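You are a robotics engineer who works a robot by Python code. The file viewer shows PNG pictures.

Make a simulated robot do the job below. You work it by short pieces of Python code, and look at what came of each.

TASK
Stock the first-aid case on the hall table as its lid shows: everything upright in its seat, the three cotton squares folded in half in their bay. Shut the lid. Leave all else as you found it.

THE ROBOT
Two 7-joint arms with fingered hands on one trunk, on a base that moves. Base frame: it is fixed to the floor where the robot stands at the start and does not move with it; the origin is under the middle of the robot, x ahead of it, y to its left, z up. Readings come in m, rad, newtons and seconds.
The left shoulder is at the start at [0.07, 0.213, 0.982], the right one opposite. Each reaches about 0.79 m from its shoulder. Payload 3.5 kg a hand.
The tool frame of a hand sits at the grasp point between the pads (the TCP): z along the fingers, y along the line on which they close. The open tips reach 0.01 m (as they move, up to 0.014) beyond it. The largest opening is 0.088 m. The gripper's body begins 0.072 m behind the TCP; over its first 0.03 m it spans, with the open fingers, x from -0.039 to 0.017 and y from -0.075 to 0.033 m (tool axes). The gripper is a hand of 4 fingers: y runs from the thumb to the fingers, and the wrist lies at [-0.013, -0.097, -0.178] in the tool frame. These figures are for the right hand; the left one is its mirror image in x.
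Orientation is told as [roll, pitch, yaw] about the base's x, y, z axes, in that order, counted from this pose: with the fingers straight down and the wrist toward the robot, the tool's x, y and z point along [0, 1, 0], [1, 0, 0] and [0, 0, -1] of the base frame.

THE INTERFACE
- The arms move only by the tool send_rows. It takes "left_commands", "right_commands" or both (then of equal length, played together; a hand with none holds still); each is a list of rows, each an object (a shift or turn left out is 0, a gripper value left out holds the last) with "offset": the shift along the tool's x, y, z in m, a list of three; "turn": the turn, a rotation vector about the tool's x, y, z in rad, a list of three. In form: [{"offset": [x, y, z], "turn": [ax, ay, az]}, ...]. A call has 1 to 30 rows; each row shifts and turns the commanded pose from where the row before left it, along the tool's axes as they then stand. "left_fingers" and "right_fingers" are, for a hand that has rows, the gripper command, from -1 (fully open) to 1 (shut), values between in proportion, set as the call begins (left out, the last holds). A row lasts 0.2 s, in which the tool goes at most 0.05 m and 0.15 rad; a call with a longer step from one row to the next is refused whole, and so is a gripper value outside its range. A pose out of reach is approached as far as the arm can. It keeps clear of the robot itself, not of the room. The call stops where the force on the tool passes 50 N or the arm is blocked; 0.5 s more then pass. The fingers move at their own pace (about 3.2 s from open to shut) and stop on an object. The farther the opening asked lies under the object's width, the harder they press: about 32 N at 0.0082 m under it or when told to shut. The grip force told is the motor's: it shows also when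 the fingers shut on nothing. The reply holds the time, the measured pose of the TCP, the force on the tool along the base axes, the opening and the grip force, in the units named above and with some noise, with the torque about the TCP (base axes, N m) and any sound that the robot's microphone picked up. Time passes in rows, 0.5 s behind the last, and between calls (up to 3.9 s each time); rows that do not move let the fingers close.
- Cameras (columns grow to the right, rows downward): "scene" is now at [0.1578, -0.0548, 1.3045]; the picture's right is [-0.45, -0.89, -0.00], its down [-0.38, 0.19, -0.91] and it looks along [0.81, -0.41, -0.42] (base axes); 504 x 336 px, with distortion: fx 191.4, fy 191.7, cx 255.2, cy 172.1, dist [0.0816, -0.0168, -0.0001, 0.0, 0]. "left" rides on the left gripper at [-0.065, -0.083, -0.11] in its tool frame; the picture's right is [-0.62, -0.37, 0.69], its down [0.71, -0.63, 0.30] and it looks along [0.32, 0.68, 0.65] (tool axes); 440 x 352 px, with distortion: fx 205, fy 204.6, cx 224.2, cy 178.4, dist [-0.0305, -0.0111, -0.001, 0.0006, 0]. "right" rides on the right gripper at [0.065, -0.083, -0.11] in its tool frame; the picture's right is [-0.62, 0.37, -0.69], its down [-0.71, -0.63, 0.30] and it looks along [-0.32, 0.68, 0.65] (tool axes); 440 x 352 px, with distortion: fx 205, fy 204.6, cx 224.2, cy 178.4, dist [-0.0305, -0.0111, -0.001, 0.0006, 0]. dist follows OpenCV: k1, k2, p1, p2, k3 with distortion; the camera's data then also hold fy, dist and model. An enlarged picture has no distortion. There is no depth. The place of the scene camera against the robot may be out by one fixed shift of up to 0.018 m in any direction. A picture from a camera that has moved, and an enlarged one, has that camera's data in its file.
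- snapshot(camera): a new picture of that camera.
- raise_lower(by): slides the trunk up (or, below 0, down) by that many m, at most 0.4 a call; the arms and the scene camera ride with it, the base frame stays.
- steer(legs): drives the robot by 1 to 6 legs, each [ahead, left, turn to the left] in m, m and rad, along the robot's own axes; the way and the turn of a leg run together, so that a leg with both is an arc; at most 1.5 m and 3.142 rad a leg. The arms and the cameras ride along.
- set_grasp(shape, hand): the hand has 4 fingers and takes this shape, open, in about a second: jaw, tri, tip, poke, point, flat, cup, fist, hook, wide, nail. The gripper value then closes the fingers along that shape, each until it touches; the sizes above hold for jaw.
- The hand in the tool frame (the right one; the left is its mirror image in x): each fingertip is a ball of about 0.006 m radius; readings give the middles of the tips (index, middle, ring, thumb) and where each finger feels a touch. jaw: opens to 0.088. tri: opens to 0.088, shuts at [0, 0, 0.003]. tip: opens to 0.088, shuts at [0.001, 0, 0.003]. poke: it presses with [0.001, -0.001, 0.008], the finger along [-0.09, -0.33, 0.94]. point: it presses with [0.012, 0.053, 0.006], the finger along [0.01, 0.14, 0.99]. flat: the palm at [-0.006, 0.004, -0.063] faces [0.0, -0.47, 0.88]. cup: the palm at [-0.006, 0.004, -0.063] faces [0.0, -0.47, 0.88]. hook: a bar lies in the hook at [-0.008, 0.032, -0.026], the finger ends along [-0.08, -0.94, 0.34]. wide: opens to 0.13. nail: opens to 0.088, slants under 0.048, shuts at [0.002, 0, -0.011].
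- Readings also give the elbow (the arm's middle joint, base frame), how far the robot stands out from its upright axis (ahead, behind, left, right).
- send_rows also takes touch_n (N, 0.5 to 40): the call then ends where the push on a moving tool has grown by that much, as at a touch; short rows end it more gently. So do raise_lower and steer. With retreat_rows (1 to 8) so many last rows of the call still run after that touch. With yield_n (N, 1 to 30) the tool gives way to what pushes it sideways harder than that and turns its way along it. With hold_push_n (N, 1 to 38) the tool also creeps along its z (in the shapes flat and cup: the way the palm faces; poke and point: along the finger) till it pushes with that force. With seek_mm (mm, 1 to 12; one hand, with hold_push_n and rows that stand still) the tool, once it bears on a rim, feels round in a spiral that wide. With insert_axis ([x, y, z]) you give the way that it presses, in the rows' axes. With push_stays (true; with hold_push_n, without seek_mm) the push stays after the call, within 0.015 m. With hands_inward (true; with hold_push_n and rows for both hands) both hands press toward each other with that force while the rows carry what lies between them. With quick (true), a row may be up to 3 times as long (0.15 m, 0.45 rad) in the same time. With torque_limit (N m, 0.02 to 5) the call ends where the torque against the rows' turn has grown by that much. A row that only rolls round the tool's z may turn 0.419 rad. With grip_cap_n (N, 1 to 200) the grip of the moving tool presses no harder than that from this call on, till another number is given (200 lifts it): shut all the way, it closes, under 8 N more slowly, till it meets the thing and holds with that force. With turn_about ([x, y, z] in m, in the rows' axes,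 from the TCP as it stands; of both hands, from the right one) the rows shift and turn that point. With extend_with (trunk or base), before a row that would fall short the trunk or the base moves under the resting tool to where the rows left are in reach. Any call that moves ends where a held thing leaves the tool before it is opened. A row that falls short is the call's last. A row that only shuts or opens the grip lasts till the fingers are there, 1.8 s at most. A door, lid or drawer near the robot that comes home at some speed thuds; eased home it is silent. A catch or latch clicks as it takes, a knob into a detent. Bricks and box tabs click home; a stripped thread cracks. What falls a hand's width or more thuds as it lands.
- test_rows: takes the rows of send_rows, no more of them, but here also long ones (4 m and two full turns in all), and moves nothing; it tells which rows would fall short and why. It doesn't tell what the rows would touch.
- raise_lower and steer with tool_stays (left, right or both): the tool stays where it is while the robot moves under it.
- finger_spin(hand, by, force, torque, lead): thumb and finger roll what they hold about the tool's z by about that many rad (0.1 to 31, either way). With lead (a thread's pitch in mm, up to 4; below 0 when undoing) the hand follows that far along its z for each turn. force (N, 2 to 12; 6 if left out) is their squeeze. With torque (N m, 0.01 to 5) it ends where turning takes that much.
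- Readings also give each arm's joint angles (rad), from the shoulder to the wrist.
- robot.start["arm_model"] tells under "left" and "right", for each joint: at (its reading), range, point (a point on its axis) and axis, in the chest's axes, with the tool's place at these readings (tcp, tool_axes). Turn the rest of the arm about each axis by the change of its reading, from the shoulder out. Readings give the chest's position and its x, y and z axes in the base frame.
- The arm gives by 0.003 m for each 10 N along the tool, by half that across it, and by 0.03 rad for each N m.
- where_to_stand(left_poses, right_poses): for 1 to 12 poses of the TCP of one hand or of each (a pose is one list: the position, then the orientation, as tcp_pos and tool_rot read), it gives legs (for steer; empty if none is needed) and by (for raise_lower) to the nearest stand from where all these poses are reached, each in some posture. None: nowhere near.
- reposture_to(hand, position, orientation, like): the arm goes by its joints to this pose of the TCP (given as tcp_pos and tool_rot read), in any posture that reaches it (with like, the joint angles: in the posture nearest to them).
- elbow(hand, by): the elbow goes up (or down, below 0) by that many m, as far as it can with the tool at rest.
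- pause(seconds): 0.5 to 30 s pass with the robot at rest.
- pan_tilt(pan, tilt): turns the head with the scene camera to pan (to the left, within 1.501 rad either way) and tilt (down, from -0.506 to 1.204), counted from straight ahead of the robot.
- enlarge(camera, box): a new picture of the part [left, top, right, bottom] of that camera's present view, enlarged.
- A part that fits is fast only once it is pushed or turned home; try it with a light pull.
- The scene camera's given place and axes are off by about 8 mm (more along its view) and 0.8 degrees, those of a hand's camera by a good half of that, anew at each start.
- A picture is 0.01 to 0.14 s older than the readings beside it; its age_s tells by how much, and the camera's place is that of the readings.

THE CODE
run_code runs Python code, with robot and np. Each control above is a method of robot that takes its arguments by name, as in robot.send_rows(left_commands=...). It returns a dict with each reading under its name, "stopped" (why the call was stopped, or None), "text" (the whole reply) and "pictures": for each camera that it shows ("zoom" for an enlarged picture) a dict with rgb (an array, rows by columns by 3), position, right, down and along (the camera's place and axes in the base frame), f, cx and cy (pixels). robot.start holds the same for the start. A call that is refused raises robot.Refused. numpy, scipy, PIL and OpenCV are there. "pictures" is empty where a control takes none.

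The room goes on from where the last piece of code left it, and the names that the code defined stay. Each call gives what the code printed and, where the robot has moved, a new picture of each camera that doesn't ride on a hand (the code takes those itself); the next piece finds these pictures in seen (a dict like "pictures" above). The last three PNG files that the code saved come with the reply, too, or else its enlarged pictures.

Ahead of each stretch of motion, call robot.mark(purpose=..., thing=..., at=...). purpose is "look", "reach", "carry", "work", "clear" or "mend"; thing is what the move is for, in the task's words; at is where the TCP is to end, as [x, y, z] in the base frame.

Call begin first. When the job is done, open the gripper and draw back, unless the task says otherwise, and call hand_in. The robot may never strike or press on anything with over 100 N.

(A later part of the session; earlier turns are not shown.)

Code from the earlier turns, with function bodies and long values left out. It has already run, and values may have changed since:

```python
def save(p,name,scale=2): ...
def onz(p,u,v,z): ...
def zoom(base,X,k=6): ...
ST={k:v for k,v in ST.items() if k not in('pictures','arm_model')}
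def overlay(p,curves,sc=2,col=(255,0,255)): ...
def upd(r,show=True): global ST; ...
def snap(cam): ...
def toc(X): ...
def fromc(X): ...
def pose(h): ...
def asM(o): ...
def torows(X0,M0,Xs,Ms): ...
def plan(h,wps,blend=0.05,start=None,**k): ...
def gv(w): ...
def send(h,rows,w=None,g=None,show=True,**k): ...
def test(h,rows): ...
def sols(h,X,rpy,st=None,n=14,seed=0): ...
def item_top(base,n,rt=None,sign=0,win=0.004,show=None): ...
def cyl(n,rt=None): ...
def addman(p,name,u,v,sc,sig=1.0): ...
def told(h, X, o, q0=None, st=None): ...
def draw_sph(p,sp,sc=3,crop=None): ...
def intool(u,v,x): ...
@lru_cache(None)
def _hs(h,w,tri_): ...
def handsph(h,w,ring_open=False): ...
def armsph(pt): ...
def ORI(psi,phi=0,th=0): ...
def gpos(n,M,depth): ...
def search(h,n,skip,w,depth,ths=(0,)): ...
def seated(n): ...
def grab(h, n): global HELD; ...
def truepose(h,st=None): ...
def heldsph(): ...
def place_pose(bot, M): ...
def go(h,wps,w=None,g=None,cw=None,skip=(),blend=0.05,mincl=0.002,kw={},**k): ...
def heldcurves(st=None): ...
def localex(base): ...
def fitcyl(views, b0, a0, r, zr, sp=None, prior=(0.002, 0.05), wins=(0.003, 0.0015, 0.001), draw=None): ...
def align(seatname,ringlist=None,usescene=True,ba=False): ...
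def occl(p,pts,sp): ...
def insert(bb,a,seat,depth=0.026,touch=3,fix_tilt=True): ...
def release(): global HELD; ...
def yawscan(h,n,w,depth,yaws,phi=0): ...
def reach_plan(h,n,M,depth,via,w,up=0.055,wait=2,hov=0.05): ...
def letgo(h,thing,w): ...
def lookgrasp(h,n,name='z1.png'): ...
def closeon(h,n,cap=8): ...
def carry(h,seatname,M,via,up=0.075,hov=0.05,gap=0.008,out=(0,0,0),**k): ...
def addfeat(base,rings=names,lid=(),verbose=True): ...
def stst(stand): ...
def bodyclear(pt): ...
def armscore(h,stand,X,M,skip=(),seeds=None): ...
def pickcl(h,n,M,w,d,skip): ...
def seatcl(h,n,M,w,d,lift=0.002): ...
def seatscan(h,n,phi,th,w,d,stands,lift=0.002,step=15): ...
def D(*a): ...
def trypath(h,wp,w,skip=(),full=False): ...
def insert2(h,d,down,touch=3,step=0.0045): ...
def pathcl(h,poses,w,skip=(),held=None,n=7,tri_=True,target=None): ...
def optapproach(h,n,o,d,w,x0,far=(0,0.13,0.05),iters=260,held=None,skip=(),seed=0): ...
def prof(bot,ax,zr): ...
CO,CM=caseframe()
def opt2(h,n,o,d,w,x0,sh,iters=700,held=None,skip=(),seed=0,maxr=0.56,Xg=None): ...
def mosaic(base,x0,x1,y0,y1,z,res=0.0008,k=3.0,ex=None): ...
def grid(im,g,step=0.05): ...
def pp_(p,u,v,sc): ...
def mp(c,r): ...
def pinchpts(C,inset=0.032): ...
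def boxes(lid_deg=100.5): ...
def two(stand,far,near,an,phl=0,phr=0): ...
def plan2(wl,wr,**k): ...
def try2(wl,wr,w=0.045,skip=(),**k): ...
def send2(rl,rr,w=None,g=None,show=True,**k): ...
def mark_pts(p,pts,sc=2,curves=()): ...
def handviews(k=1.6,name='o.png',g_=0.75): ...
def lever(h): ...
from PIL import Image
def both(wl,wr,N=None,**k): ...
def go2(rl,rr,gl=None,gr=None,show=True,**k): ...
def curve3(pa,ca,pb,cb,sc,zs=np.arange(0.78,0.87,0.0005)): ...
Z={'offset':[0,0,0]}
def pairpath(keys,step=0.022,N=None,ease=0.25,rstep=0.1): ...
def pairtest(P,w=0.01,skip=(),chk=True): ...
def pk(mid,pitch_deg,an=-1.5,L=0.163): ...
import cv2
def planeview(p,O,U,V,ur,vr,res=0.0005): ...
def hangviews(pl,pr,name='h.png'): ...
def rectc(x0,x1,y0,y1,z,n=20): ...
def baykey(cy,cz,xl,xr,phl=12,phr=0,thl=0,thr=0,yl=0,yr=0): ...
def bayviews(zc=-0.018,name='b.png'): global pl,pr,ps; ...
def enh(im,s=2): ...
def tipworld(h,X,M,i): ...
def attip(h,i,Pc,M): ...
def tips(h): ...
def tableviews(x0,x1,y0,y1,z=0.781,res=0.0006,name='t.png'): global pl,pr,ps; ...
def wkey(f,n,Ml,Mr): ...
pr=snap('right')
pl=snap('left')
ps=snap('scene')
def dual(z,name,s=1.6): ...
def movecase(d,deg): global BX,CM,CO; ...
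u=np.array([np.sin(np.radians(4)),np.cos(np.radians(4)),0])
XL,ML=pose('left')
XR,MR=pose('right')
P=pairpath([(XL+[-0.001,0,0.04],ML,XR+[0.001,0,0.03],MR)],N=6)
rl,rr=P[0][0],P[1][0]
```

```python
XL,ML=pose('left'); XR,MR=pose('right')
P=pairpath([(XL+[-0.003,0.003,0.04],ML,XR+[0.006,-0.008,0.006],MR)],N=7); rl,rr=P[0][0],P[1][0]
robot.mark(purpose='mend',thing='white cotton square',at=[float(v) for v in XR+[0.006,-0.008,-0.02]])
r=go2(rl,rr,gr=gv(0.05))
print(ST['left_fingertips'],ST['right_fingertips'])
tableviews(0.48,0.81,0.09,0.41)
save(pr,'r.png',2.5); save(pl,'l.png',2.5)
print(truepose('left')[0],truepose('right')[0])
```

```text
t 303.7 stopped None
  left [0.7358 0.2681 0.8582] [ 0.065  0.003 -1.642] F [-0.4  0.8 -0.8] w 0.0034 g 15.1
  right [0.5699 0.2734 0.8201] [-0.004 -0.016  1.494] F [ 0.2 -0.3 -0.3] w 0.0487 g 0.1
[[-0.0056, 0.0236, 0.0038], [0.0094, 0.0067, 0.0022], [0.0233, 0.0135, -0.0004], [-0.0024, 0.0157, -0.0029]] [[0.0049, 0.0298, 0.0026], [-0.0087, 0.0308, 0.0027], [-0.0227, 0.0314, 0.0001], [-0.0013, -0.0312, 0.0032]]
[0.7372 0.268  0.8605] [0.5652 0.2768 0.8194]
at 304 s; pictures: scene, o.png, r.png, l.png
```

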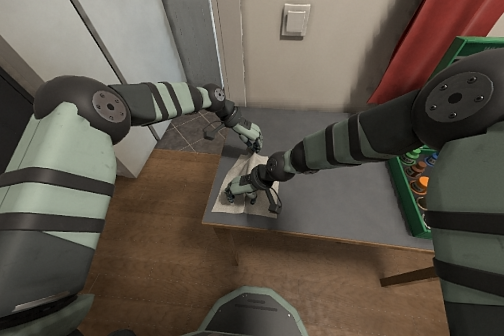

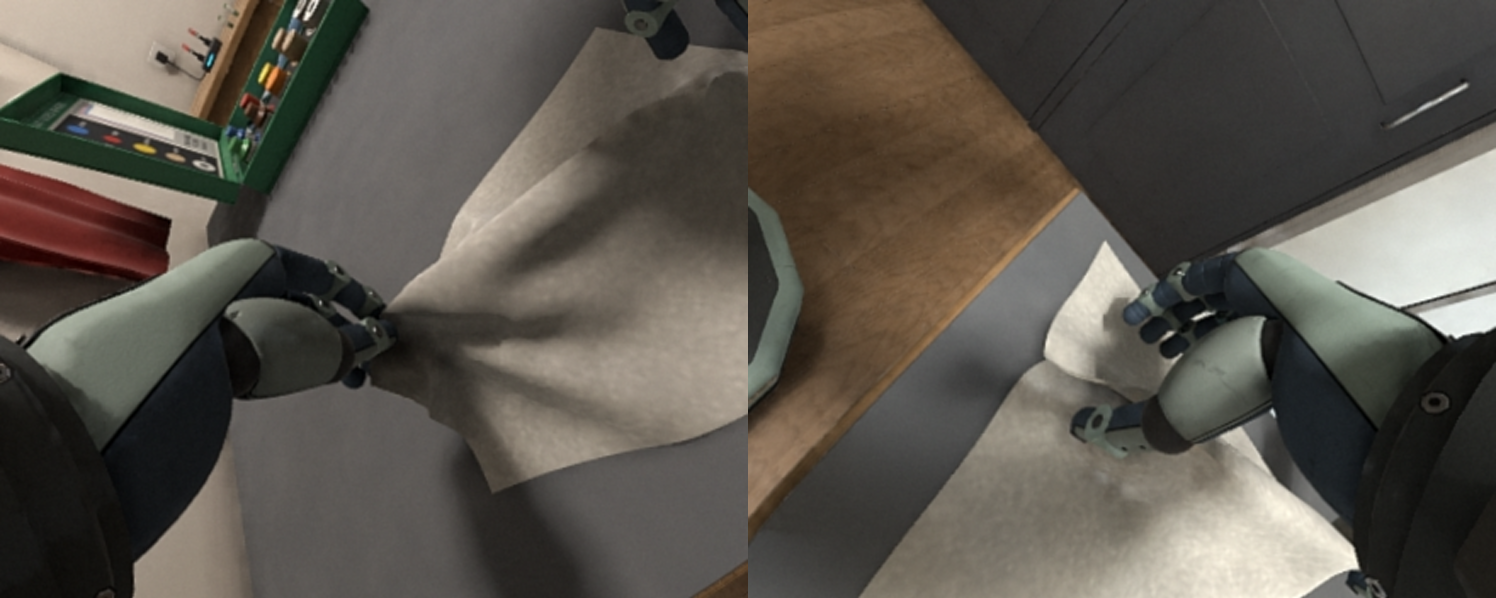

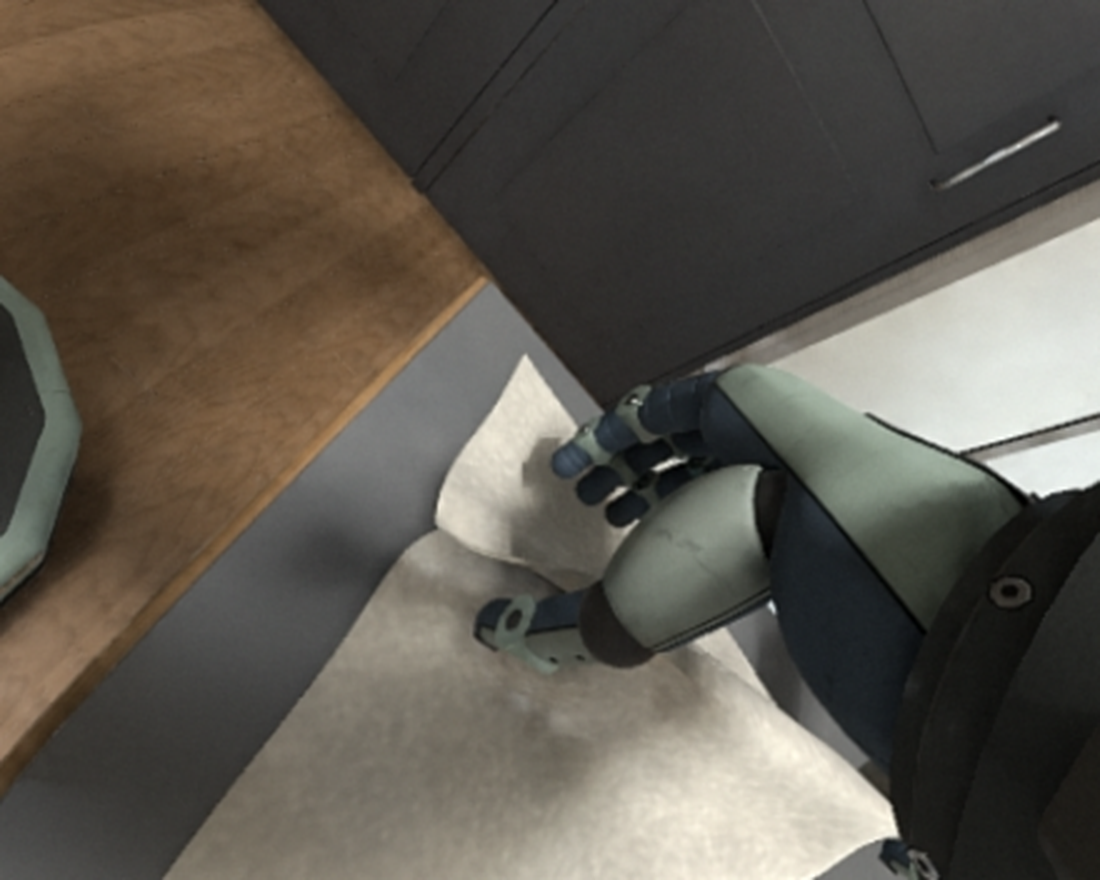

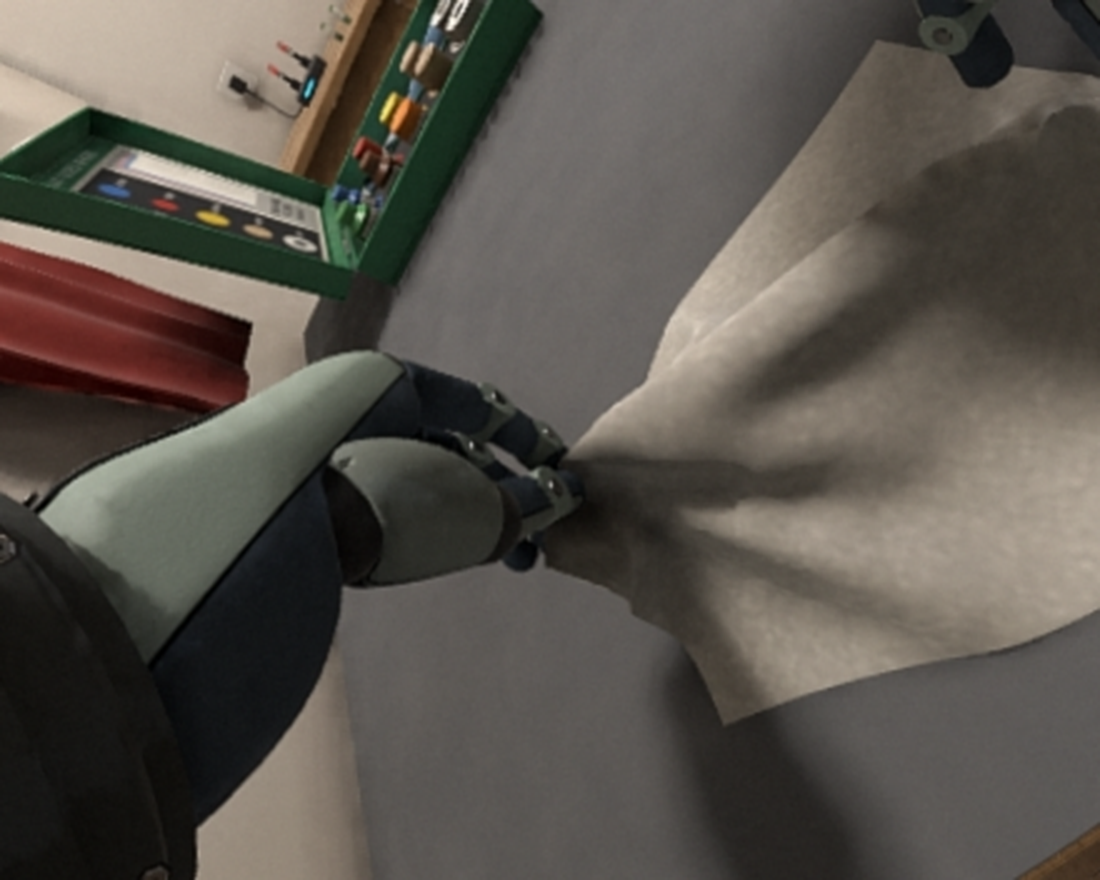

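```python
dual(zoom(ps,np.array([0.555,0.272,0.79]),7),'z2.png')
z1=robot.enlarge(camera='right',box=[130,130,310,290])['pictures']['zoom']; dual(z1,'z1.png',1.8)
_=curve3(pl,[(1060,108),(1000,128),(930,165),(860,220),(760,292),(650,380)],pr,[(440,530),(480,553),(540,575),(575,590),(700,645),(790,715),(880,790)],2.5)
im,g=mosaic(ps,0.48,0.81,0.09,0.41,0.781,0.0004,5); Image.fromarray(np.array(grid(im,g))).save('g.png')
```

```text
[0.5645 0.2665 0.806 ] 0.24
[0.5835 0.2657 0.8225] 0.04
[0.6039 0.265  0.836 ] 0.23
[0.6251 0.2652 0.845 ] 0.09
[0.6524 0.2612 0.854 ] 0.2
[0.6865 0.2564 0.8625] 0.36
at 304 s; pictures: z2.png, z1.png, g.png
```

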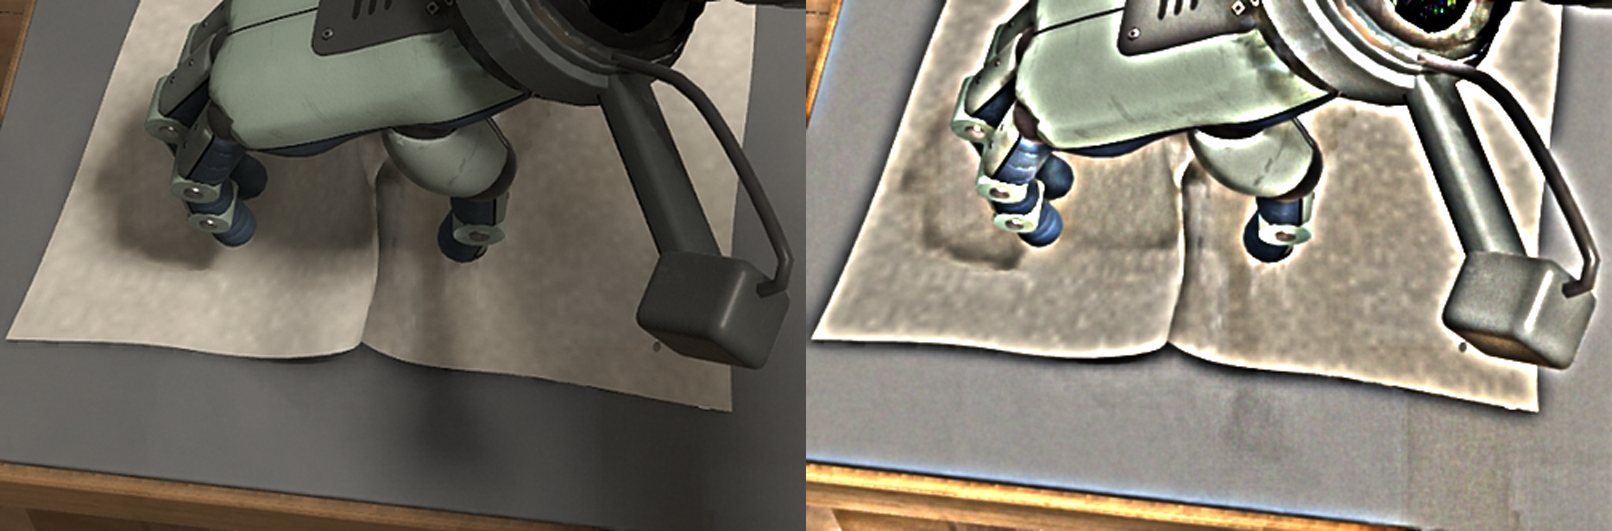

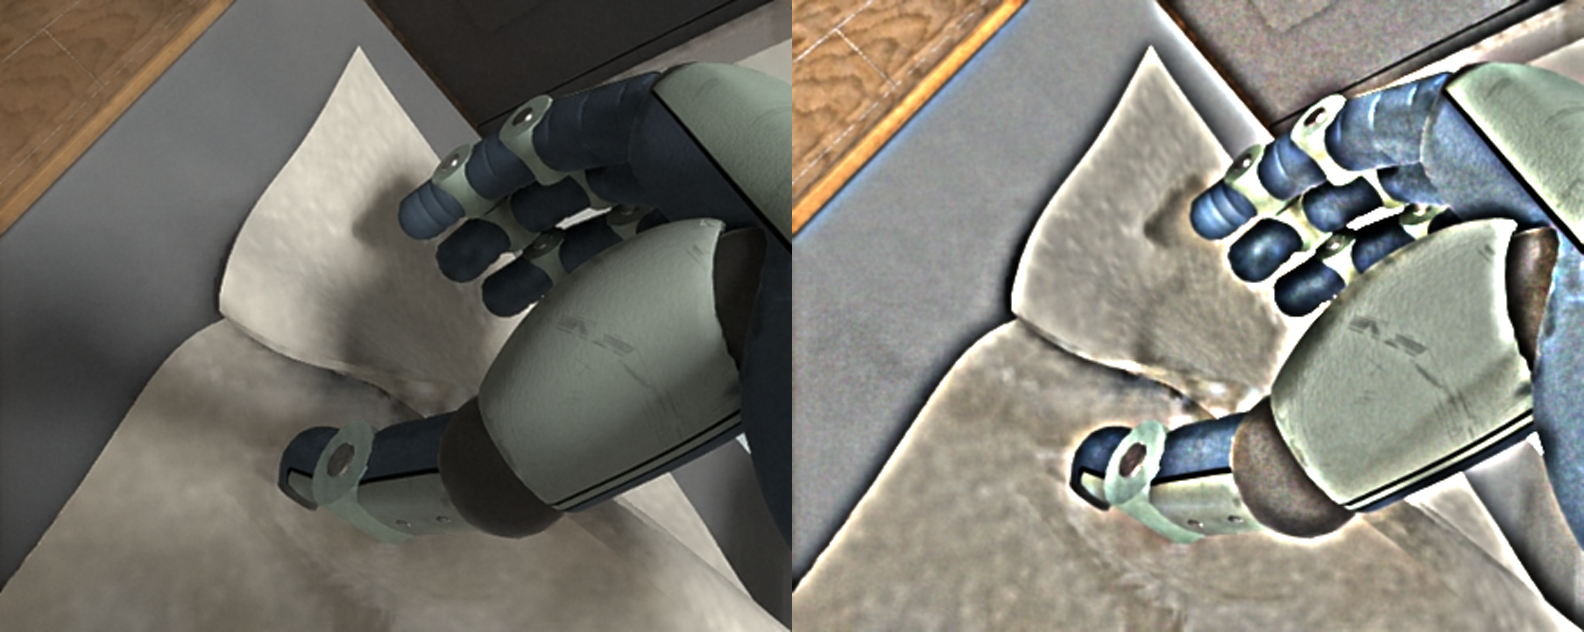

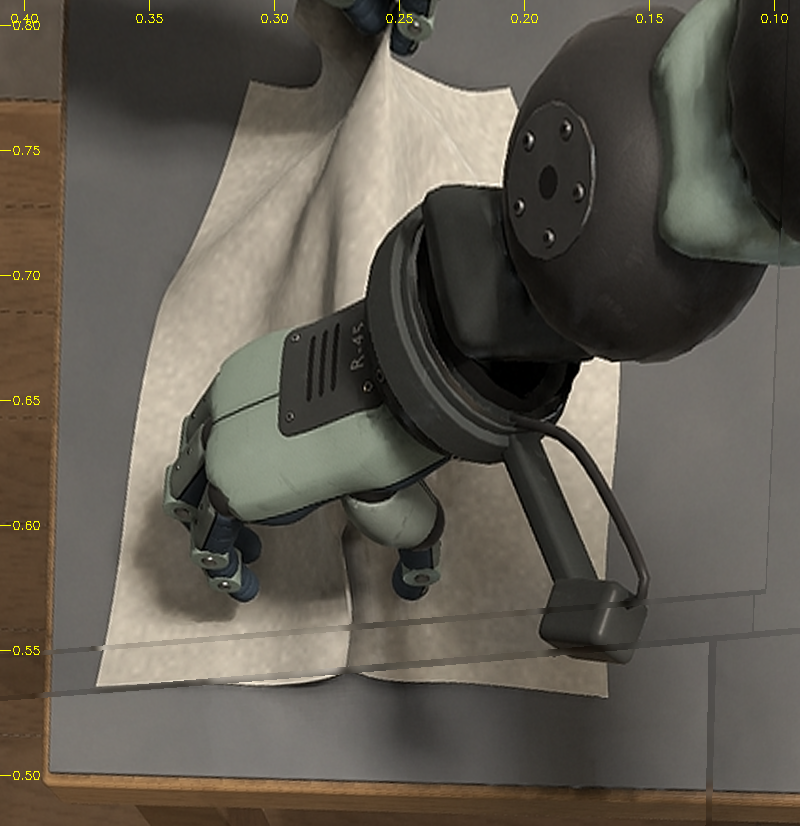

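```python
XR,MR=pose('right'); XT,MT=truepose('right')
tgt=XR+(np.array([0.581,0.268,0.7965])-XT)
rr=plan('right',[(tgt,MR)],N=5)[0]
print(robot.test_rows(right_commands=rr)['text'][:60])
robot.mark(purpose='mend',thing='white cotton square',at=[float(v) for v in tgt])
r=go2(None,rr)
r=go2(None,[Z]*4,gr=1.0,grip_cap_n=15)
print(ST['left_fingertips'],ST['right_fingertips'])
tableviews(0.48,0.81,0.09,0.41)
dual(zoom(ps,np.array([0.565,0.272,0.79]),7),'z2.png')
```

```text
every row is in reach
right fingertips at the last pose, as 
t 304.9 stopped None
  left [0.7358 0.2681 0.8581] [ 0.065  0.003 -1.64 ] F [-0.2  0.8 -0.8] w 0.0034 g 14.9
  right [0.5865 0.2637 0.7968] [-0.004 -0.016  1.494] F [ 0.1 -0.3  0.1] w 0.0487 g 0.1
t 308.1 stopped None
  left [0.7357 0.2681 0.858 ] [ 0.065  0.003 -1.642] F [-0.8  0.9 -0.9] w 0.0034 g 14.9
  right [0.5865 0.2642 0.7973] [-0.004 -0.016  1.494] F [-0.2 -0.3  1.2] w 0.0 g 14.5
[[-0.0056, 0.0236, 0.0038], [0.0094, 0.0067, 0.0022], [0.0233, 0.0135, -0.0004], [-0.0024, 0.0157, -0.0029]] [[0.0025, 0.003, 0.0034], [-0.0089, 0.0034, 0.0039], [-0.0232, -0.0013, -0.0002], [-0.0012, -0.0092, 0.0037]]
at 308 s; pictures: scene, t.png, o.png, z2.png
```

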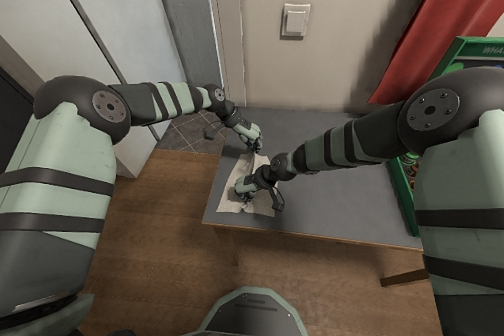

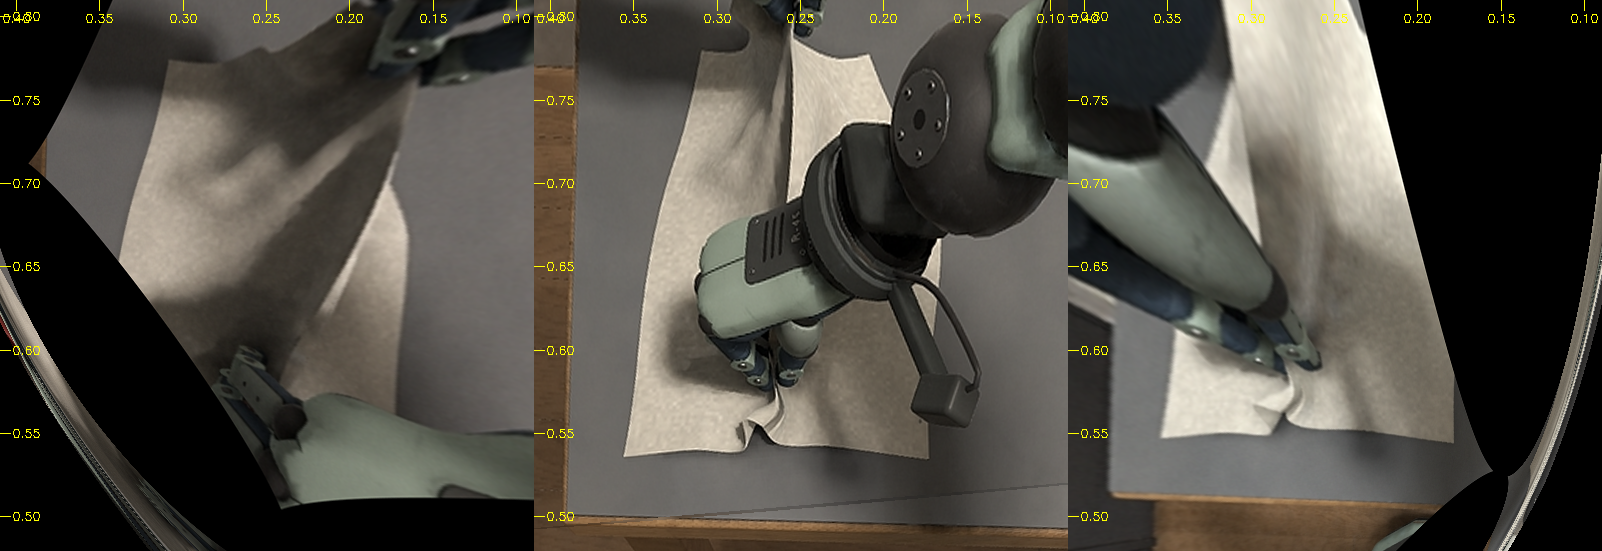

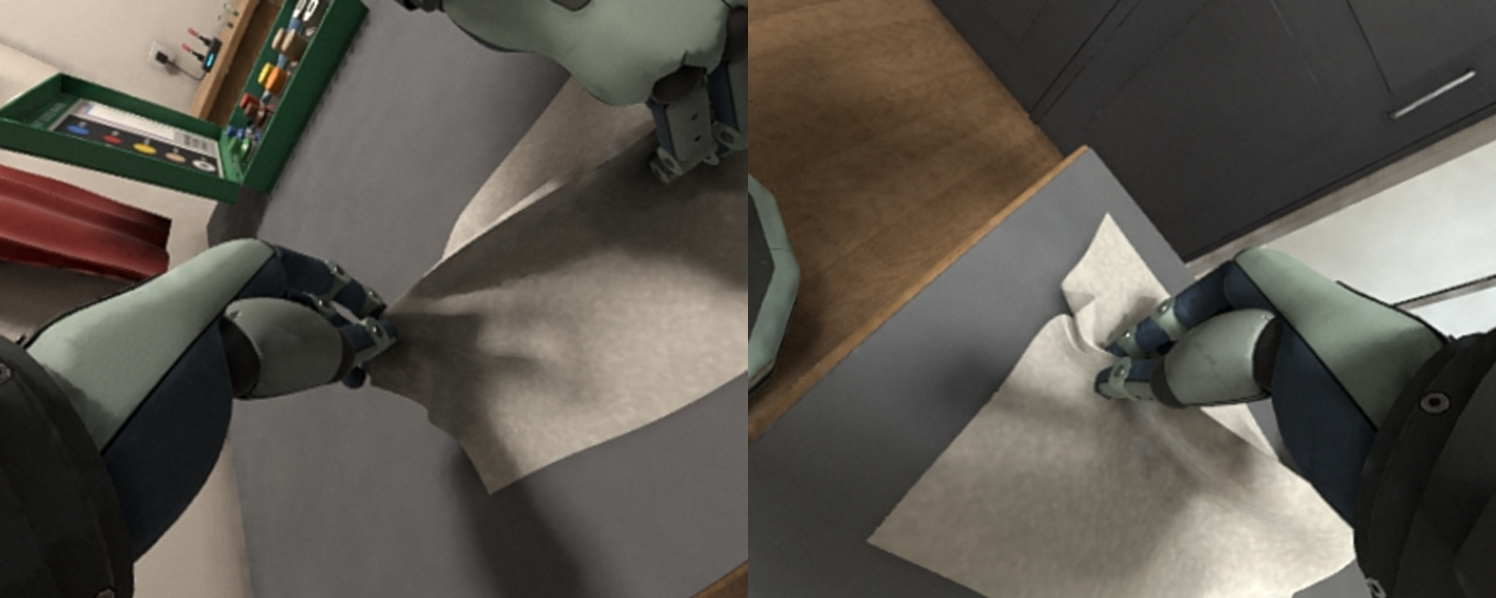

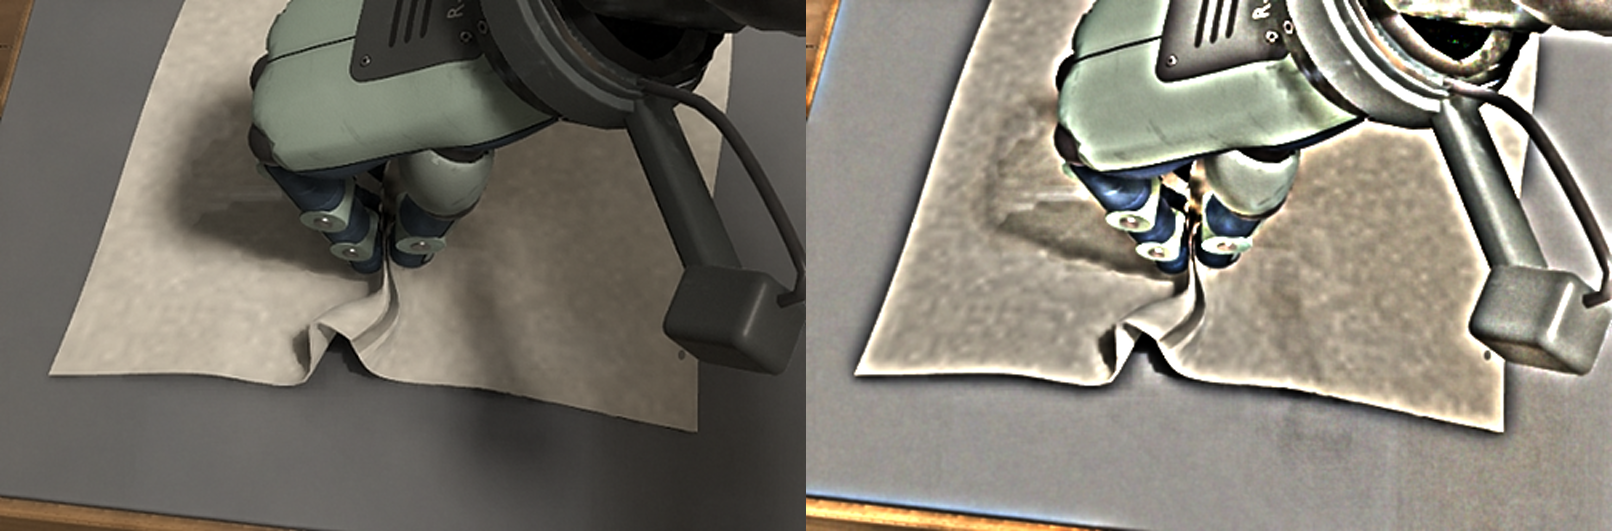

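```python
oL=np.array([0,0.017,0]); oR=np.array([0,0.003,0])
keys=[]
f,n=pk((0.659,0.257,0.862),10,an=-4,L=0.168); keys.append(wkey(f+oL,n+oR,D(-94,4),D(86,0)))
f,n=pk((0.658,0.248,0.92),0,an=-3,L=0.168); keys.append(wkey(f+oL,n+oR,D(-93,6),D(87,0)))
f,n=pk((0.657,0.195,1.035),0,an=-3,L=0.168); keys.append(wkey(f+oL,n+oR,D(-93,8),D(87,0)))
P=pairpath(keys,step=0.02); rl,rr=pairtest(P)
robot.mark(purpose='carry',thing='white cotton square',at=[float(v) for v in keys[-1][2]])
r=go2(rl,rr)
print(ST['left_fingertips'],ST['right_fingertips'])
pr=snap('right'); pl=snap('left'); ps=snap('scene')
Image.fromarray(np.hstack([cv2.resize(p['rgb'],None,fx=1.8,fy=1.8,interpolation=cv2.INTER_CUBIC) for p in (pl,pr)])).save('o.png')
hangviews(pl,pr); z=zoom(ps,np.array([0.60,0.195,0.97]),4); save(z,'z.png',2)
```

```text
rows 17 spacing [0.161  0.1613 0.1631 0.1647 0.1644] max step 0.021
['every row is in reach']
17 rows; ik err 0.0 q [ 2.21  0.06  0.56  0.97 -0.26 -1.05 -1.17] elbow [0.47 0.43 1.24] [('table', 70, 0), ('frame', 264, 4), ('wall', 282, 4), ('switch', 286, 11), ('towel', 385, 16), ('lidL', 410, 16)]
17 rows; ik err 0.0 q [ 2.46  0.48  0.96  1.83  0.38 -0.7  -1.27] elbow [ 0.4  -0.11  1.29] [('table', 11, 0), ('cL', 333, 0), ('cF', 334, 0), ('foam', 348, 0), ('tape1', 350, 0), ('crepe1', 354, 0)]
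t 312.0 stopped None
  left [0.7408 0.2069 1.0329] [ 0.135  0.007 -1.625] F [-0.9  0.5 -0.8] w 0.0034 g 14.8
  right [0.576  0.1994 1.0362] [-0.003  0.002  1.503] F [ 0.5 -0.4 -0.2] w 0.0 g 14.7
[[-0.0047, 0.0246, 0.0033], [0.0094, 0.0067, 0.0022], [0.0233, 0.0135, -0.0004], [-0.0045, 0.0149, -0.0036]] [[0.0025, 0.003, 0.0034], [-0.0089, 0.0034, 0.0039], [-0.0229, -0.0002, 0.0008], [-0.0014, -0.0075, 0.0036]]
at 312 s; pictures: scene, o.png, h.png, z.png
```

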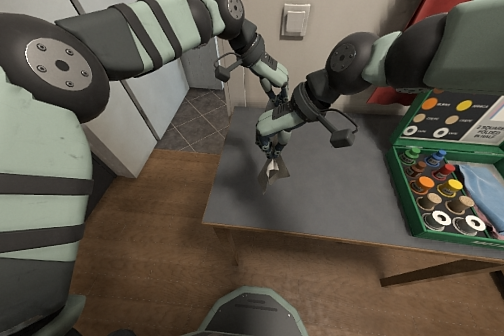

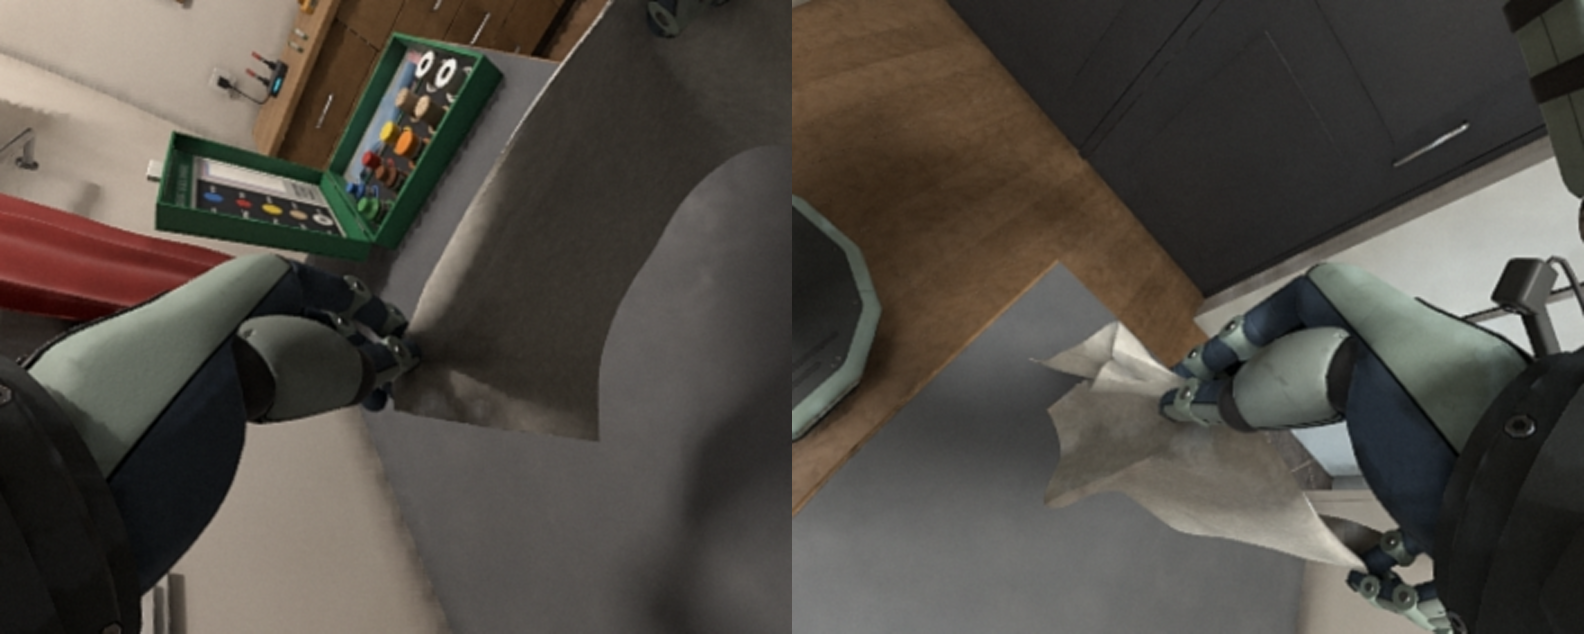

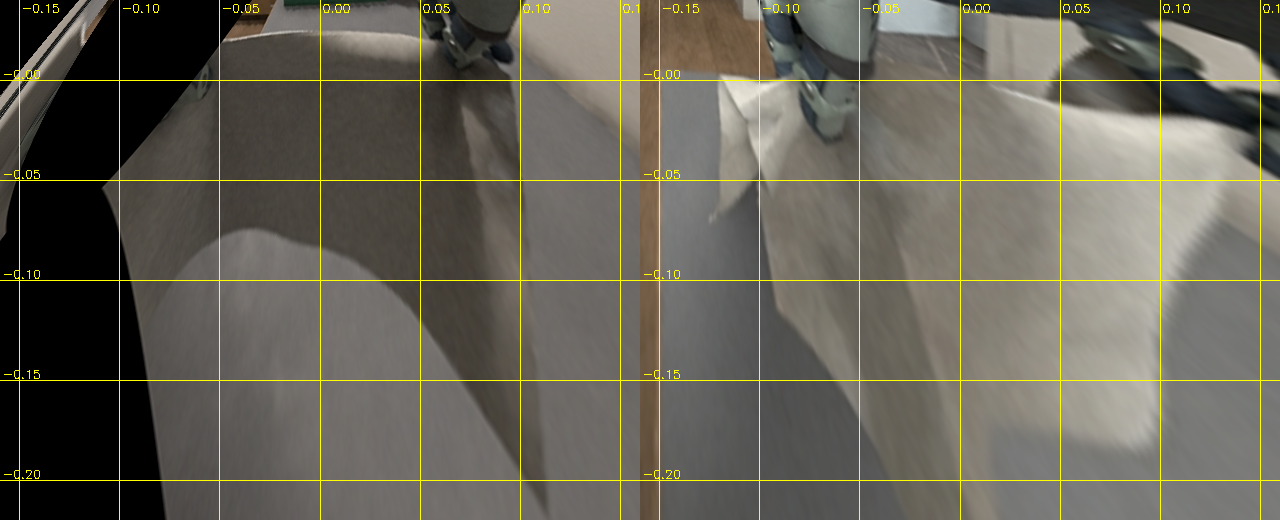

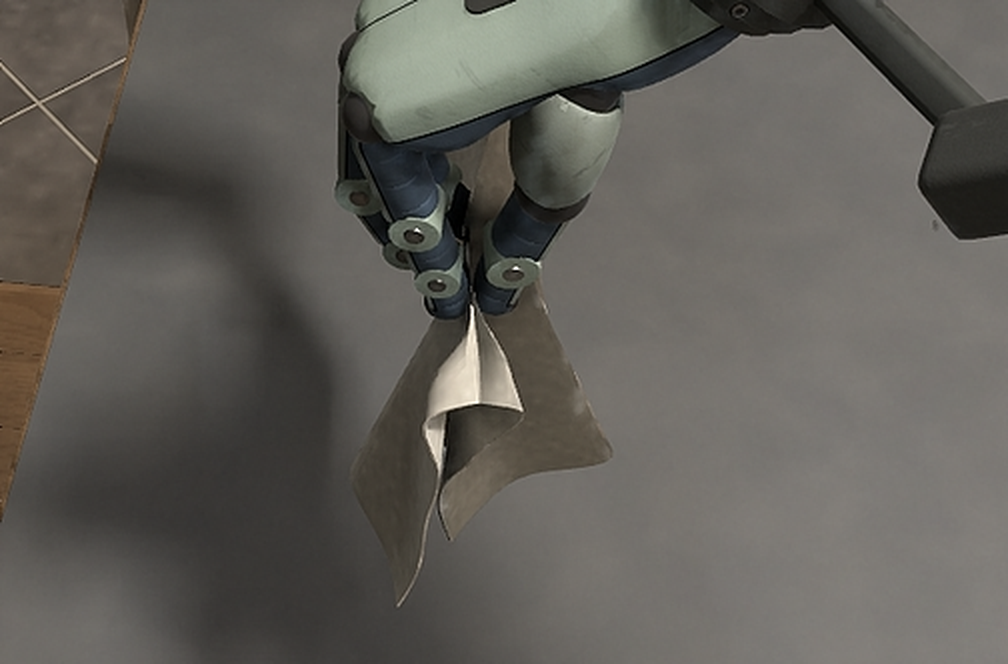

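```python
def q(p,u,v,s): return (p,(u+.5)/s-.5,(v+.5)/s-.5)
def tri2(a,b):
    R=[]
    for p,u,v in (a,b):
        A=onz(p,u,v,0.9); B=onz(p,u,v,0.8); d=(B-A)/np.linalg.norm(B-A); R.append((A,d))
    M_=sum(np.eye(3)-np.outer(d,d) for A,d in R); b_=sum((np.eye(3)-np.outer(d,d))@A for A,d in R)
    X=np.linalg.solve(M_,b_); return np.round(X,4),[round(float(np.linalg.norm((np.eye(3)-np.outer(d,d))@(X-A))),4) for A,d in R]
print('left near corner',tri2(q(z,400,606,2),q(pr,238,358,1.8)))
print('right near corner',tri2(q(z,451,541,2),q(pr,255,408,1.8)))
print('right flare',tri2(q(z,611,459,2),q(pr,253,503,1.8)))
print('front edge R',tri2(q(z,523,411,2),q(pr,298,388,1.8)),'L',tri2(q(z,425,422,2),q(pr,326,323,1.8)))
print(truepose('left')[0],truepose('right')[0])
for zz in (0.93,0.92,0.91,0.90): print('far corner',np.round(onz(*q(pl,599,440,1.8),zz),3))
```

```text
left near corner (array([0.5379, 0.2255, 0.9027]), [0.0044, 0.0044])
right near corner (array([0.569 , 0.2092, 0.8951]), [0.0039, 0.0039])
right flare (array([0.5937, 0.1567, 0.9174]), [0.0041, 0.0041])
front edge R (array([0.5539, 0.1927, 0.9943]), [0.0029, 0.0029]) L (array([0.5431, 0.2215, 1.0034]), [0.0049, 0.0049])
[0.7415 0.2069 1.0354] [0.573  0.2023 1.0344]
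far corner [0.733 0.238 0.93 ]
far corner [0.736 0.235 0.92 ]
far corner [0.739 0.233 0.91 ]
far corner [0.743 0.23  0.9  ]
at 312 s; pictures: none, as the robot has not moved
```

```python
robot.mark(purpose='carry',thing='white cotton square',at=[0.575,-0.43,0.825])
r=robot.steer(legs=[[0,-0.692,0]]); upd(r,False)
print(r['stopped'],r['robot x, y, heading'],toc(truepose('left')[0]),toc(truepose('right')[0]),r['left_grasp_force'],r['right_grasp_force'])
def baykey(cy,cz,xl,xr,phl=12,phr=0,thl=0,thr=0,yl=0,yr=0):
    an=np.degrees(np.arctan2(CM[1,0],CM[0,0]))
    a=told('left',fromc([xl,cy+yl,cz]),D(-90+an,phl,thl)); b=told('right',fromc([xr,cy+yr,cz]),D(90+an,phr,thr))
    return (a[0],a[1],b[0],b[1])
keys=[baykey(cy,cz,0.090,-0.079,phl=8,thl=-t*0.5,thr=t,yl=0.015,yr=0.003) for cy,cz,t in [(-0.245,0.195,0),(-0.282,0.15,0),(-0.275,0.105,2),(-0.215,0.058,6),(-0.150,0.032,10)]]
P=pairpath(keys,step=0.018); rl,rr=pairtest(P)
ps=snap('scene'); z=zoom(ps,fromc([0,-0.12,0]),2.6)
CUR=[rectc(-0.145,0.145,-0.243,0.078,0.020,60),rectc(-0.145,0.145,-0.243,-0.083,-0.022,60)]
o=overlay(z,CUR,2); (o if hasattr(o,'save') else Image.fromarray(o)).save('o1.png')
pr=snap('right'); o=overlay(pr,CUR,2); (o if hasattr(o,'save') else Image.fromarray(o)).save('o2.png')
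pl=snap('left'); o=overlay(pl,CUR,2); (o if hasattr(o,'save') else Image.fromarray(o)).save('o3.png')
```

```text
None [0.1444, -0.4751, -0.007] [ 0.0847 -0.1769  0.2266] [-0.0837 -0.1905  0.2257] 15.1 15.0
rows 24 spacing [0.1654 0.1662 0.1658 0.1643 0.1638] max step 0.019
['every row is in reach']
24 rows; ik err 0.0 q [ 1.87  0.18  0.5   1.05 -0.3  -0.77 -1.48] elbow [ 0.5  -0.22  1.14] [('cR', 38, 15), ('floor', 41, 23), ('foam', 42, 23), ('cB', 44, 23), ('table', 49, 23), ('lidB', 51, 23)]
24 rows; ik err 0.0 q [ 2.08  0.16  0.87  1.75  0.39 -0.33 -1.36] elbow [ 0.48 -0.71  1.21] [('cR', 34, 16), ('floor', 44, 23), ('table', 52, 23), ('foam', 55, 23), ('cF', 58, 23), ('crepe2', 60, 23)]
at 317 s; pictures: scene, o1.png, o2.png, o3.png
```

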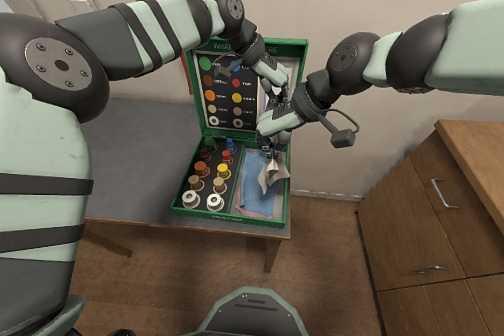

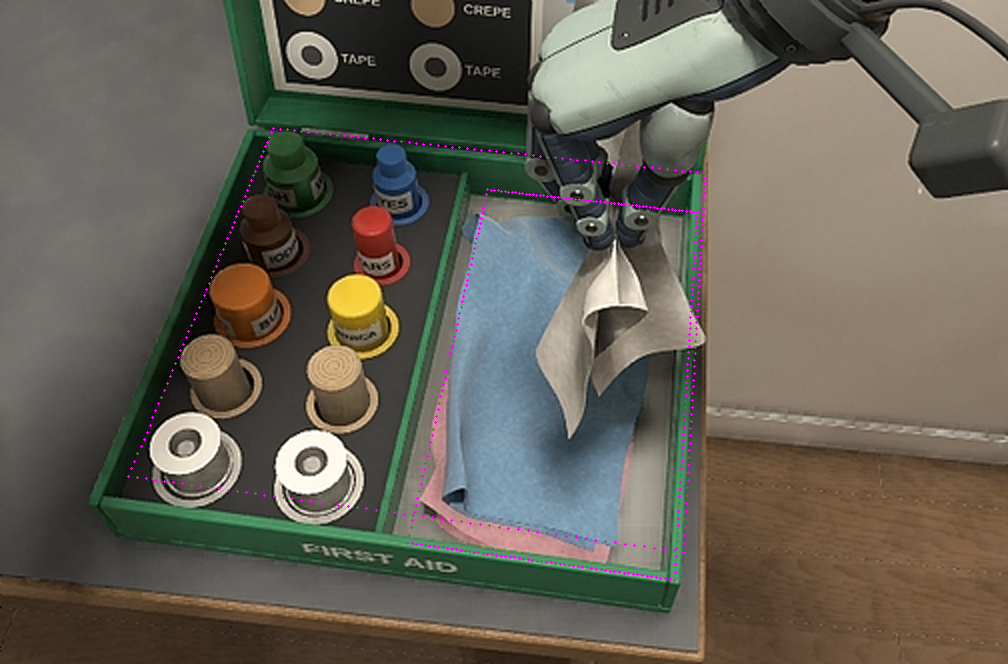

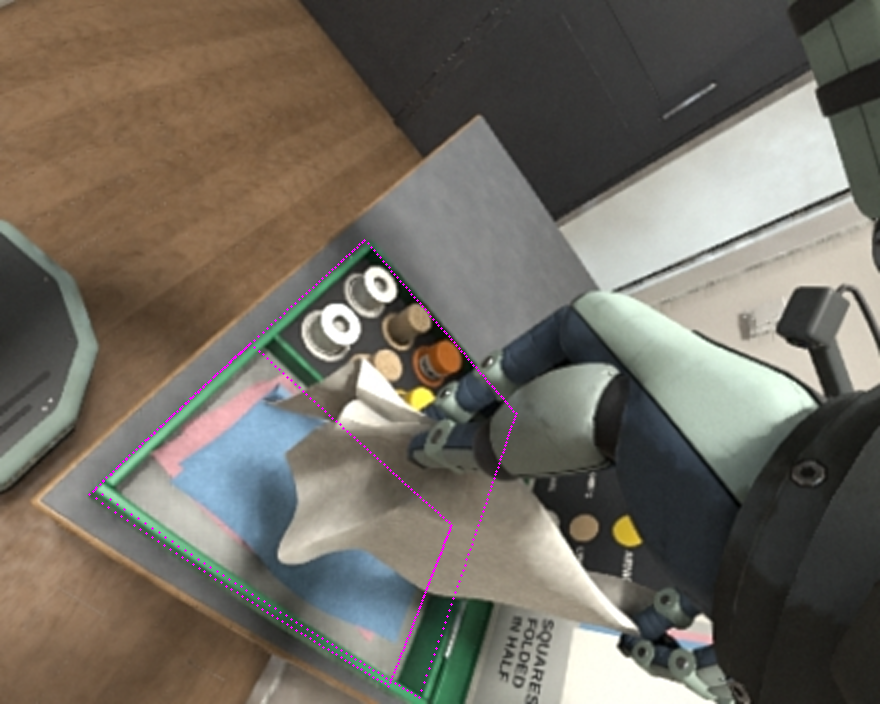

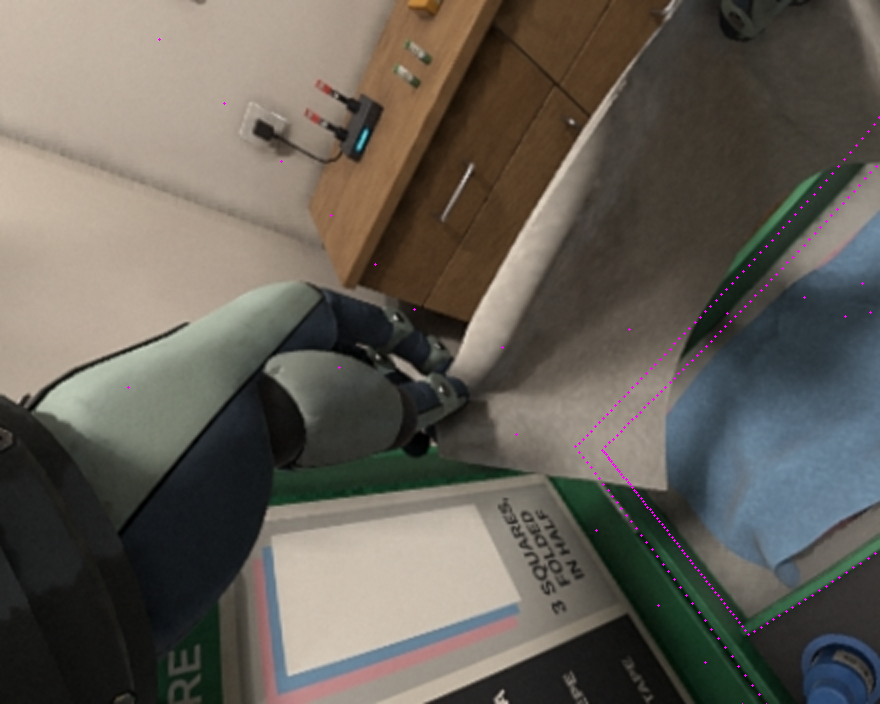

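```python
r=go2(rl,rr)
bayviews(-0.008)
print(toc(truepose('left')[0]),toc(truepose('right')[0]))
```

```text
t 322.2 stopped None
  left [ 0.7444 -0.4398  0.8382] [ 0.134 -0.085 -1.632] F [-1.4  0.5 -0.5] w 0.0034 g 14.8
  right [ 0.5814 -0.4464  0.8424] [-0.002  0.173  1.506] F [ 0.8 -0.4  0. ] w 0.0 g 15.3
[ 0.0899 -0.1359  0.0316] [-0.0785 -0.148   0.032 ]
at 322 s; pictures: scene, z.png, b.png, o.png
```

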